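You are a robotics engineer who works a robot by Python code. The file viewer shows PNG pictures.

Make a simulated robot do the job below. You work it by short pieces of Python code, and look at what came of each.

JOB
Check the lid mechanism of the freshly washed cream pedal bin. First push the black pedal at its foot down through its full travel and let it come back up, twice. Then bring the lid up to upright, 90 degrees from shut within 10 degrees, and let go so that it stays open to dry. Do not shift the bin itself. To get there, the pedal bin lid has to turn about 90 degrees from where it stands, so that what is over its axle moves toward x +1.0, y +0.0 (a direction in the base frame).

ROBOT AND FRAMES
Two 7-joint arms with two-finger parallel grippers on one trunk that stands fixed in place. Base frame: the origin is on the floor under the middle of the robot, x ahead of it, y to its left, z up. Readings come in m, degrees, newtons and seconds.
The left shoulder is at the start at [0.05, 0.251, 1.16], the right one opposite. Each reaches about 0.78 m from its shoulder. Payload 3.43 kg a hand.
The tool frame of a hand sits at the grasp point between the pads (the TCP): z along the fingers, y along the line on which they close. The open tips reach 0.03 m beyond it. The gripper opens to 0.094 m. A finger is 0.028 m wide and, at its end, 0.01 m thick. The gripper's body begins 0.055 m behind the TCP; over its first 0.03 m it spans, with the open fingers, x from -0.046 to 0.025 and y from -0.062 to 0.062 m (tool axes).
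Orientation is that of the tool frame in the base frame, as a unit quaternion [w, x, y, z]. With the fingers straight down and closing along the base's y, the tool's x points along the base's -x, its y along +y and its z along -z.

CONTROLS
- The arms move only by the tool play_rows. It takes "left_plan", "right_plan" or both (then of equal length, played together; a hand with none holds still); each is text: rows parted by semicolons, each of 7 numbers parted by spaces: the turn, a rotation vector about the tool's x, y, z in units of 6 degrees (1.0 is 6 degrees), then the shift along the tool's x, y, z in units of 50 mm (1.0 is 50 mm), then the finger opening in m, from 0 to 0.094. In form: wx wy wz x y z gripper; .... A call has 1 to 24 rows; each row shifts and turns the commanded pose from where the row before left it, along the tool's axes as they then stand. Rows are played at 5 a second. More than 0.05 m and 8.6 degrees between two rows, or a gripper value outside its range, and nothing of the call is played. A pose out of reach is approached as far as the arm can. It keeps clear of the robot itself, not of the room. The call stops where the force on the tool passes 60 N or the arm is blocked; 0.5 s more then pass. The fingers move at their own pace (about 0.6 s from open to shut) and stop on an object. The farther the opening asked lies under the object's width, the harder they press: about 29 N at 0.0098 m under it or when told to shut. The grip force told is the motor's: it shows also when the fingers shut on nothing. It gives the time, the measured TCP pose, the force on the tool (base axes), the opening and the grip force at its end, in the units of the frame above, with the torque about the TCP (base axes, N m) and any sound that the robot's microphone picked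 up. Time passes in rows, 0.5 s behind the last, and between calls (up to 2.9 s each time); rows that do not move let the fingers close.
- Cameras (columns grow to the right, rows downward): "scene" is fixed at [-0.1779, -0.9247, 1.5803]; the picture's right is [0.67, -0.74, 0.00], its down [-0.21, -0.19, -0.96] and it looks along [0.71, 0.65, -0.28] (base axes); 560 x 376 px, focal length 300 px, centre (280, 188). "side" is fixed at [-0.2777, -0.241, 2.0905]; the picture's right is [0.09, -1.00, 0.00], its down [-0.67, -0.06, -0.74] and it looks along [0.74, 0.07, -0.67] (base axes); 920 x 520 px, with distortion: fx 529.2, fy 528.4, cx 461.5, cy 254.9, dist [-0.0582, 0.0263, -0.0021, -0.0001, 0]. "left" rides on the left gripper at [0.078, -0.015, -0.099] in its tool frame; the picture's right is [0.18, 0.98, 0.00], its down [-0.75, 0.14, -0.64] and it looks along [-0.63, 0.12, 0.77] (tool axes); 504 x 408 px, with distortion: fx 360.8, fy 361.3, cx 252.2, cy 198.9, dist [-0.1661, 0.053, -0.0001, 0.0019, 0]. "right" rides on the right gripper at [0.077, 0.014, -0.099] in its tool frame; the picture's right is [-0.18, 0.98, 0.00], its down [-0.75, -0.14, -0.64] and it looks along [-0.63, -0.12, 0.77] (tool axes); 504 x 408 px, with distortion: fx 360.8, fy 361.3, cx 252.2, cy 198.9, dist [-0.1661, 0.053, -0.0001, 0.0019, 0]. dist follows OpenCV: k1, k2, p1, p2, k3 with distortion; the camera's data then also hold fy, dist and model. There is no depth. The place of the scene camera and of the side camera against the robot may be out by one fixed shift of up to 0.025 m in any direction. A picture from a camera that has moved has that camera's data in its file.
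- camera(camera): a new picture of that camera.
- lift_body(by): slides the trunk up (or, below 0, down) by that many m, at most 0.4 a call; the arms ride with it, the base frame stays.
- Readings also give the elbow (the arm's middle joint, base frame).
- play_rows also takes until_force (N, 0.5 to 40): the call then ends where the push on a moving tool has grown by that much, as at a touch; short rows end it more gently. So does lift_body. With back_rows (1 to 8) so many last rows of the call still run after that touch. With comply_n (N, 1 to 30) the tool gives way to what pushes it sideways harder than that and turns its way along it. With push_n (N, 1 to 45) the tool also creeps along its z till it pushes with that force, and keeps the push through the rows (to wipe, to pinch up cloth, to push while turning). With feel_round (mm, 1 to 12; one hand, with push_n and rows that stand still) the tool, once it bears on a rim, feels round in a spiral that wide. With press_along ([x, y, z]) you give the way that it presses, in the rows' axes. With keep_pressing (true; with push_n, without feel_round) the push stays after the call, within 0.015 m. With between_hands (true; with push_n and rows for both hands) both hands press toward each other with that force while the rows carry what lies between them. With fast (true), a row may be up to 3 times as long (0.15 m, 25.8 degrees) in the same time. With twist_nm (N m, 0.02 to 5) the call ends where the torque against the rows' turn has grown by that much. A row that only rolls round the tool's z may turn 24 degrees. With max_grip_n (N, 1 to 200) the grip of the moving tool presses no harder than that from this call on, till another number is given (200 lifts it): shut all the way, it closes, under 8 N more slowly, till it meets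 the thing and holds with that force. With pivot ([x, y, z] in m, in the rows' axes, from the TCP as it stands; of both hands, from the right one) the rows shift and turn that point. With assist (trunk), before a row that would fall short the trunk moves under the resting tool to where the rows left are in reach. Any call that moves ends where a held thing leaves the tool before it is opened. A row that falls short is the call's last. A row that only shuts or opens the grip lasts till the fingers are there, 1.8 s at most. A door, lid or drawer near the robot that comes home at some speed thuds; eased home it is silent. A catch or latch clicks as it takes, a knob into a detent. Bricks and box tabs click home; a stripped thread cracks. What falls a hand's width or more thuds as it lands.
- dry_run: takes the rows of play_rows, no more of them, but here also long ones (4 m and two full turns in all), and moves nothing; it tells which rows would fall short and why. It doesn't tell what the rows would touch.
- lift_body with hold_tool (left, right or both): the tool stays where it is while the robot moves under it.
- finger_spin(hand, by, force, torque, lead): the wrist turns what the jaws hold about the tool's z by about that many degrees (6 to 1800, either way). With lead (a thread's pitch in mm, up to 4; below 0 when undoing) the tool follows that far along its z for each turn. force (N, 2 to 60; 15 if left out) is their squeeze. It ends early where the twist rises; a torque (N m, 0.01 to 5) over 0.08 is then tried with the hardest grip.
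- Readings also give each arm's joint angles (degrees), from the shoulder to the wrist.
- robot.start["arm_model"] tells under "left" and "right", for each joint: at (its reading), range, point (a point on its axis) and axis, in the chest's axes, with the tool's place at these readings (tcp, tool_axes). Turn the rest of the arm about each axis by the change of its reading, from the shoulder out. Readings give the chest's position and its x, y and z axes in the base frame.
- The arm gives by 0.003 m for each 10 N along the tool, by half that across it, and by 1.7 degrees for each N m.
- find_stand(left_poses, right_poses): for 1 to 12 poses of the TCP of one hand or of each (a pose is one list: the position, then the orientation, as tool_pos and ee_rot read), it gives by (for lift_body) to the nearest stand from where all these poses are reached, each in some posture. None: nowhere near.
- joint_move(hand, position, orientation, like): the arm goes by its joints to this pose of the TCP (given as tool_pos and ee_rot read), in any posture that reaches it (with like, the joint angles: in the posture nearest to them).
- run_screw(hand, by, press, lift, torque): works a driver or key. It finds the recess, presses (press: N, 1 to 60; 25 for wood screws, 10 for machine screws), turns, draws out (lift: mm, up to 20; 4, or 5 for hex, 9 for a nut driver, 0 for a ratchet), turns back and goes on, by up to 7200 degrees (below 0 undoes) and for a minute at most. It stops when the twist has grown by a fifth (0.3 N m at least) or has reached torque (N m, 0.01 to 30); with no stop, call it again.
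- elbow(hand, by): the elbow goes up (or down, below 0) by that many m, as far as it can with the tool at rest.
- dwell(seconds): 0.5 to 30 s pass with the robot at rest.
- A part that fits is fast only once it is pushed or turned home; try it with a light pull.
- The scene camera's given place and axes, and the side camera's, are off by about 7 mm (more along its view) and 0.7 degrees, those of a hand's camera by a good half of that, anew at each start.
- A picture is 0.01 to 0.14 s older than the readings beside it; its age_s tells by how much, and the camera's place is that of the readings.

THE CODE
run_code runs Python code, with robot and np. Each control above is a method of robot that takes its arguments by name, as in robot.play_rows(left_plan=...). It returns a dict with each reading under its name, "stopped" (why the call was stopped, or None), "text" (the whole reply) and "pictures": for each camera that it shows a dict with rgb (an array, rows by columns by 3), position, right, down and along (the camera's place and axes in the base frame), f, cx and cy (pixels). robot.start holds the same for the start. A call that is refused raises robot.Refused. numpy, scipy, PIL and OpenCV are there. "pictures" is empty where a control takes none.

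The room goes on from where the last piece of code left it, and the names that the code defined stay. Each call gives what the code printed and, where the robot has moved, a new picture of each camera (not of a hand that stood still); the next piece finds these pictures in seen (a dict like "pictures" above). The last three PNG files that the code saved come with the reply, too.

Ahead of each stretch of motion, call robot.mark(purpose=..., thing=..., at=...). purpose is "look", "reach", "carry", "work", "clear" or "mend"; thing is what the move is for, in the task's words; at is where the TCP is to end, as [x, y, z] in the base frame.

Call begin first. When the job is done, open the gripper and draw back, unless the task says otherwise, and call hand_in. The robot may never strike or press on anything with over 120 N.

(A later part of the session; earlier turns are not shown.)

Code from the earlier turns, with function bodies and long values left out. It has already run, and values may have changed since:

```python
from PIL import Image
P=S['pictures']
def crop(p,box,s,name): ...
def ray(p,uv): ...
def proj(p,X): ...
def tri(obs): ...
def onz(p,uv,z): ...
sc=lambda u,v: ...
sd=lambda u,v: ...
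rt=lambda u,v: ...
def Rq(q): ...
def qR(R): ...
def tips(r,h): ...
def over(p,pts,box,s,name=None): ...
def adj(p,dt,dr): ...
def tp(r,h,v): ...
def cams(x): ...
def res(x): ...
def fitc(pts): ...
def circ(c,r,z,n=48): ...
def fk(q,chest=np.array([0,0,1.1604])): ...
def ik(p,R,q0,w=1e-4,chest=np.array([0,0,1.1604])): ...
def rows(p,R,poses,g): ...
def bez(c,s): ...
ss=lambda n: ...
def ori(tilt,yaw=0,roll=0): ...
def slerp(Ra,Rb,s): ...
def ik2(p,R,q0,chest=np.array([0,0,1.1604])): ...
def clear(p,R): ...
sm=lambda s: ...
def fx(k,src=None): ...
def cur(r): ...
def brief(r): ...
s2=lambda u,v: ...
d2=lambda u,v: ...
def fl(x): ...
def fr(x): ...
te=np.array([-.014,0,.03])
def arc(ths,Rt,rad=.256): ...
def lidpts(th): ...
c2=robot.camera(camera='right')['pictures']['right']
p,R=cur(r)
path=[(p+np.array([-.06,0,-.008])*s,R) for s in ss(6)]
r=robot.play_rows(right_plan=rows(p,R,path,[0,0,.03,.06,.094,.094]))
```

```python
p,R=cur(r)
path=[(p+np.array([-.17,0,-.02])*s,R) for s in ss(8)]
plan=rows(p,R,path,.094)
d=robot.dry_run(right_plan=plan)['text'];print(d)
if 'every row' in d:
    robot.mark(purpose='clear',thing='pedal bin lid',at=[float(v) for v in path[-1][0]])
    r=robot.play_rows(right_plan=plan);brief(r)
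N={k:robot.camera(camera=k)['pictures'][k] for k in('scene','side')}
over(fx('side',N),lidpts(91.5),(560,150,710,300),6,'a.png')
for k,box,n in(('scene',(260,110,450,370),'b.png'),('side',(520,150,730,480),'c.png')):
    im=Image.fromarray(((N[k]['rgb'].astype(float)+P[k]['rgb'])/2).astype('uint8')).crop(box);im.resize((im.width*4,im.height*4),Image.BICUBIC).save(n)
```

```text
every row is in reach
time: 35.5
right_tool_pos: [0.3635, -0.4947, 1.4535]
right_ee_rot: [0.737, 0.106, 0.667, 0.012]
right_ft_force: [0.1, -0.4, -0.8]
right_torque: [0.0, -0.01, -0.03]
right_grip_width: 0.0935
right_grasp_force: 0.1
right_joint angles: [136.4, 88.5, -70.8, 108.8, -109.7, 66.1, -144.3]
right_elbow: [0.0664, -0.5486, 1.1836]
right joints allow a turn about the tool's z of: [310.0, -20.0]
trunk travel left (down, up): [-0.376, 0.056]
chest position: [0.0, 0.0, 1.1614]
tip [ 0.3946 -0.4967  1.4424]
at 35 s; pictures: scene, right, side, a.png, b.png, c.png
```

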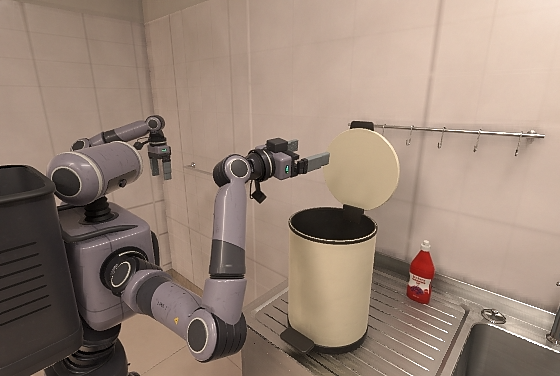

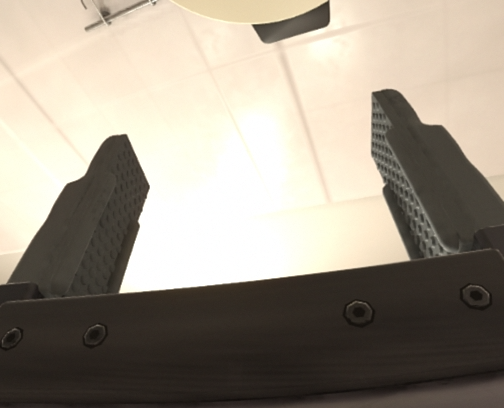

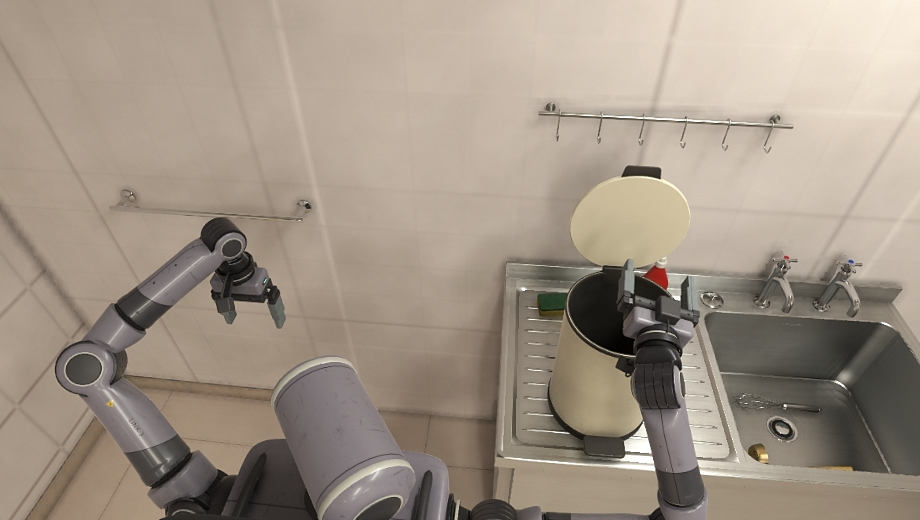

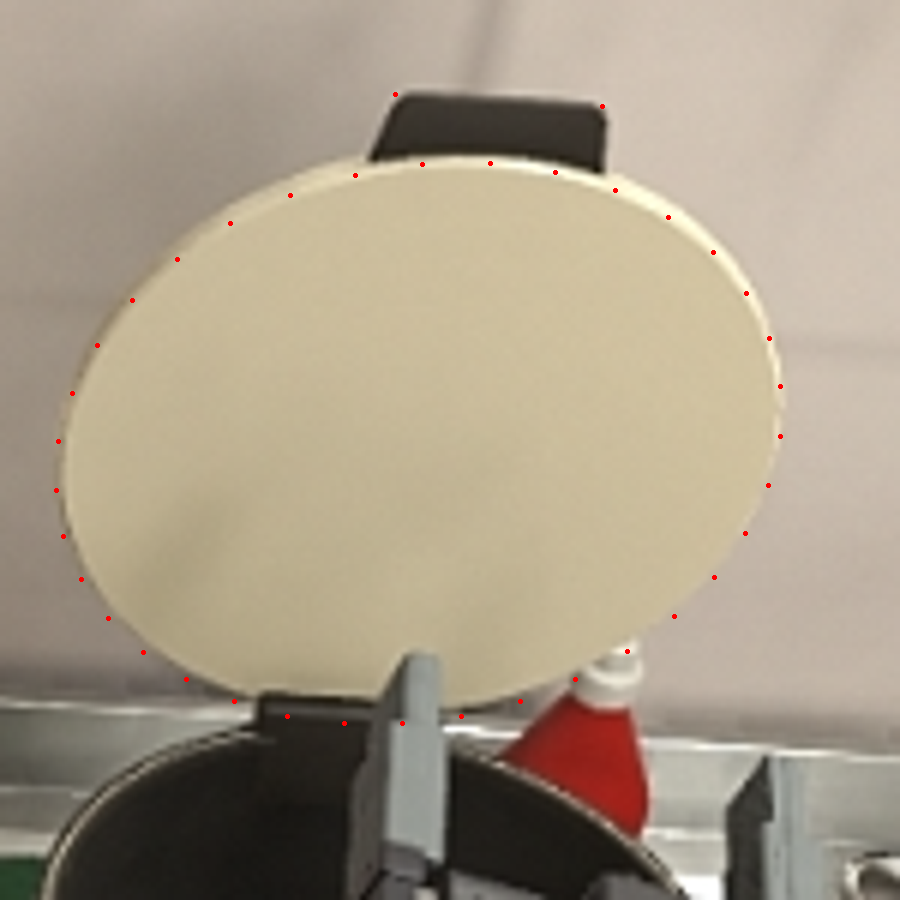

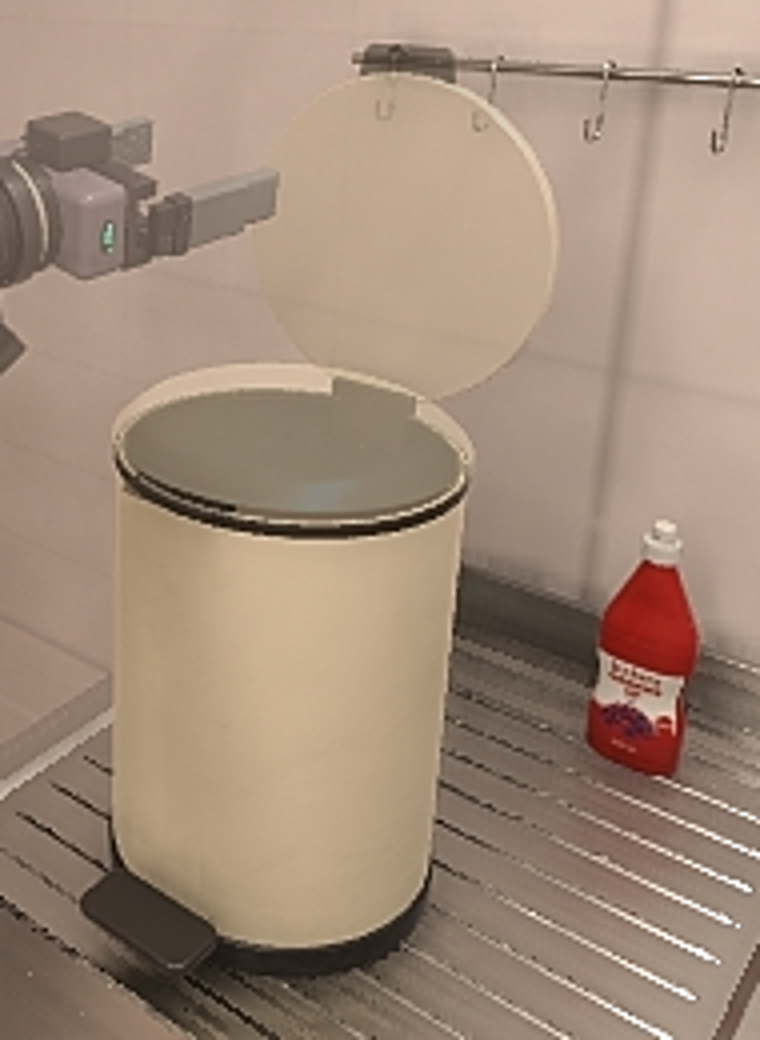

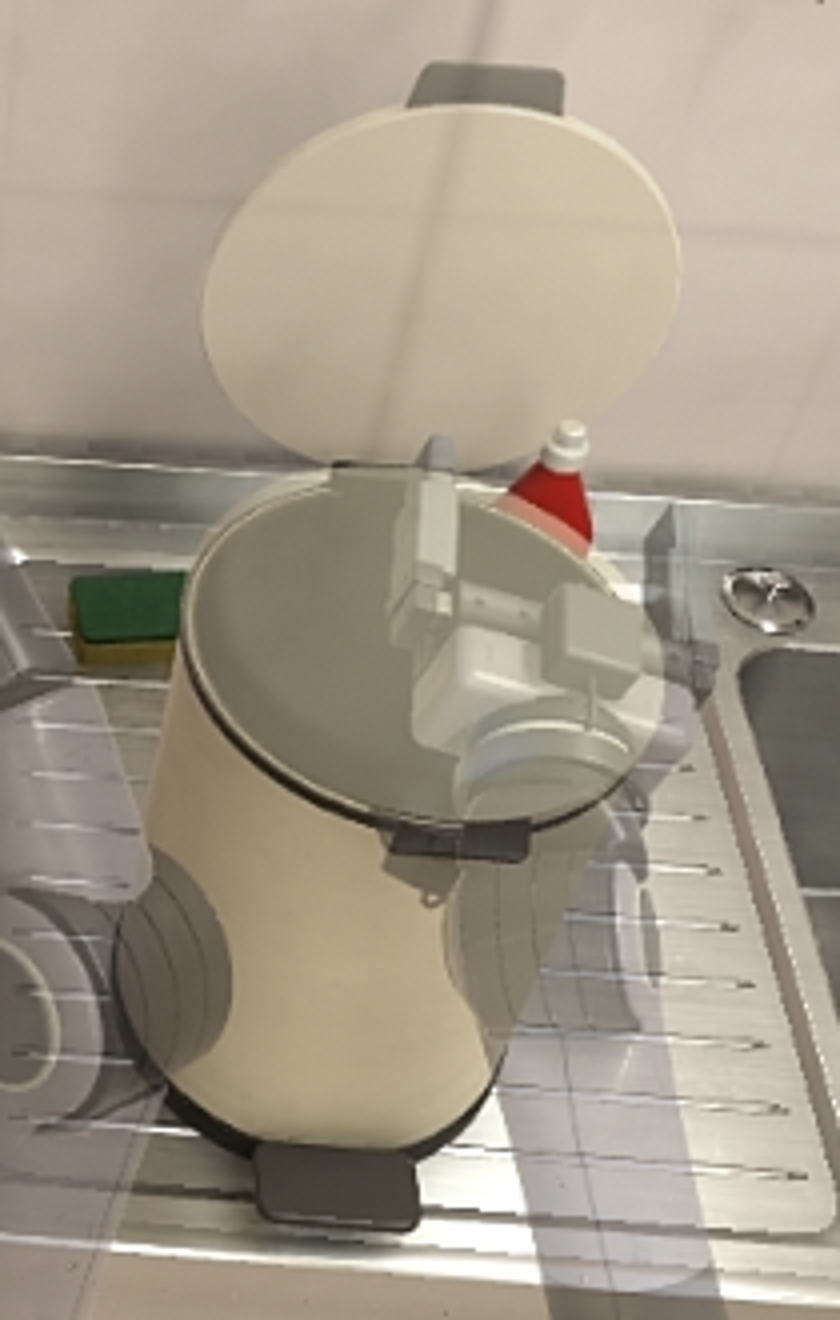

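Request:
hand_in()

```text
Handed in.
```

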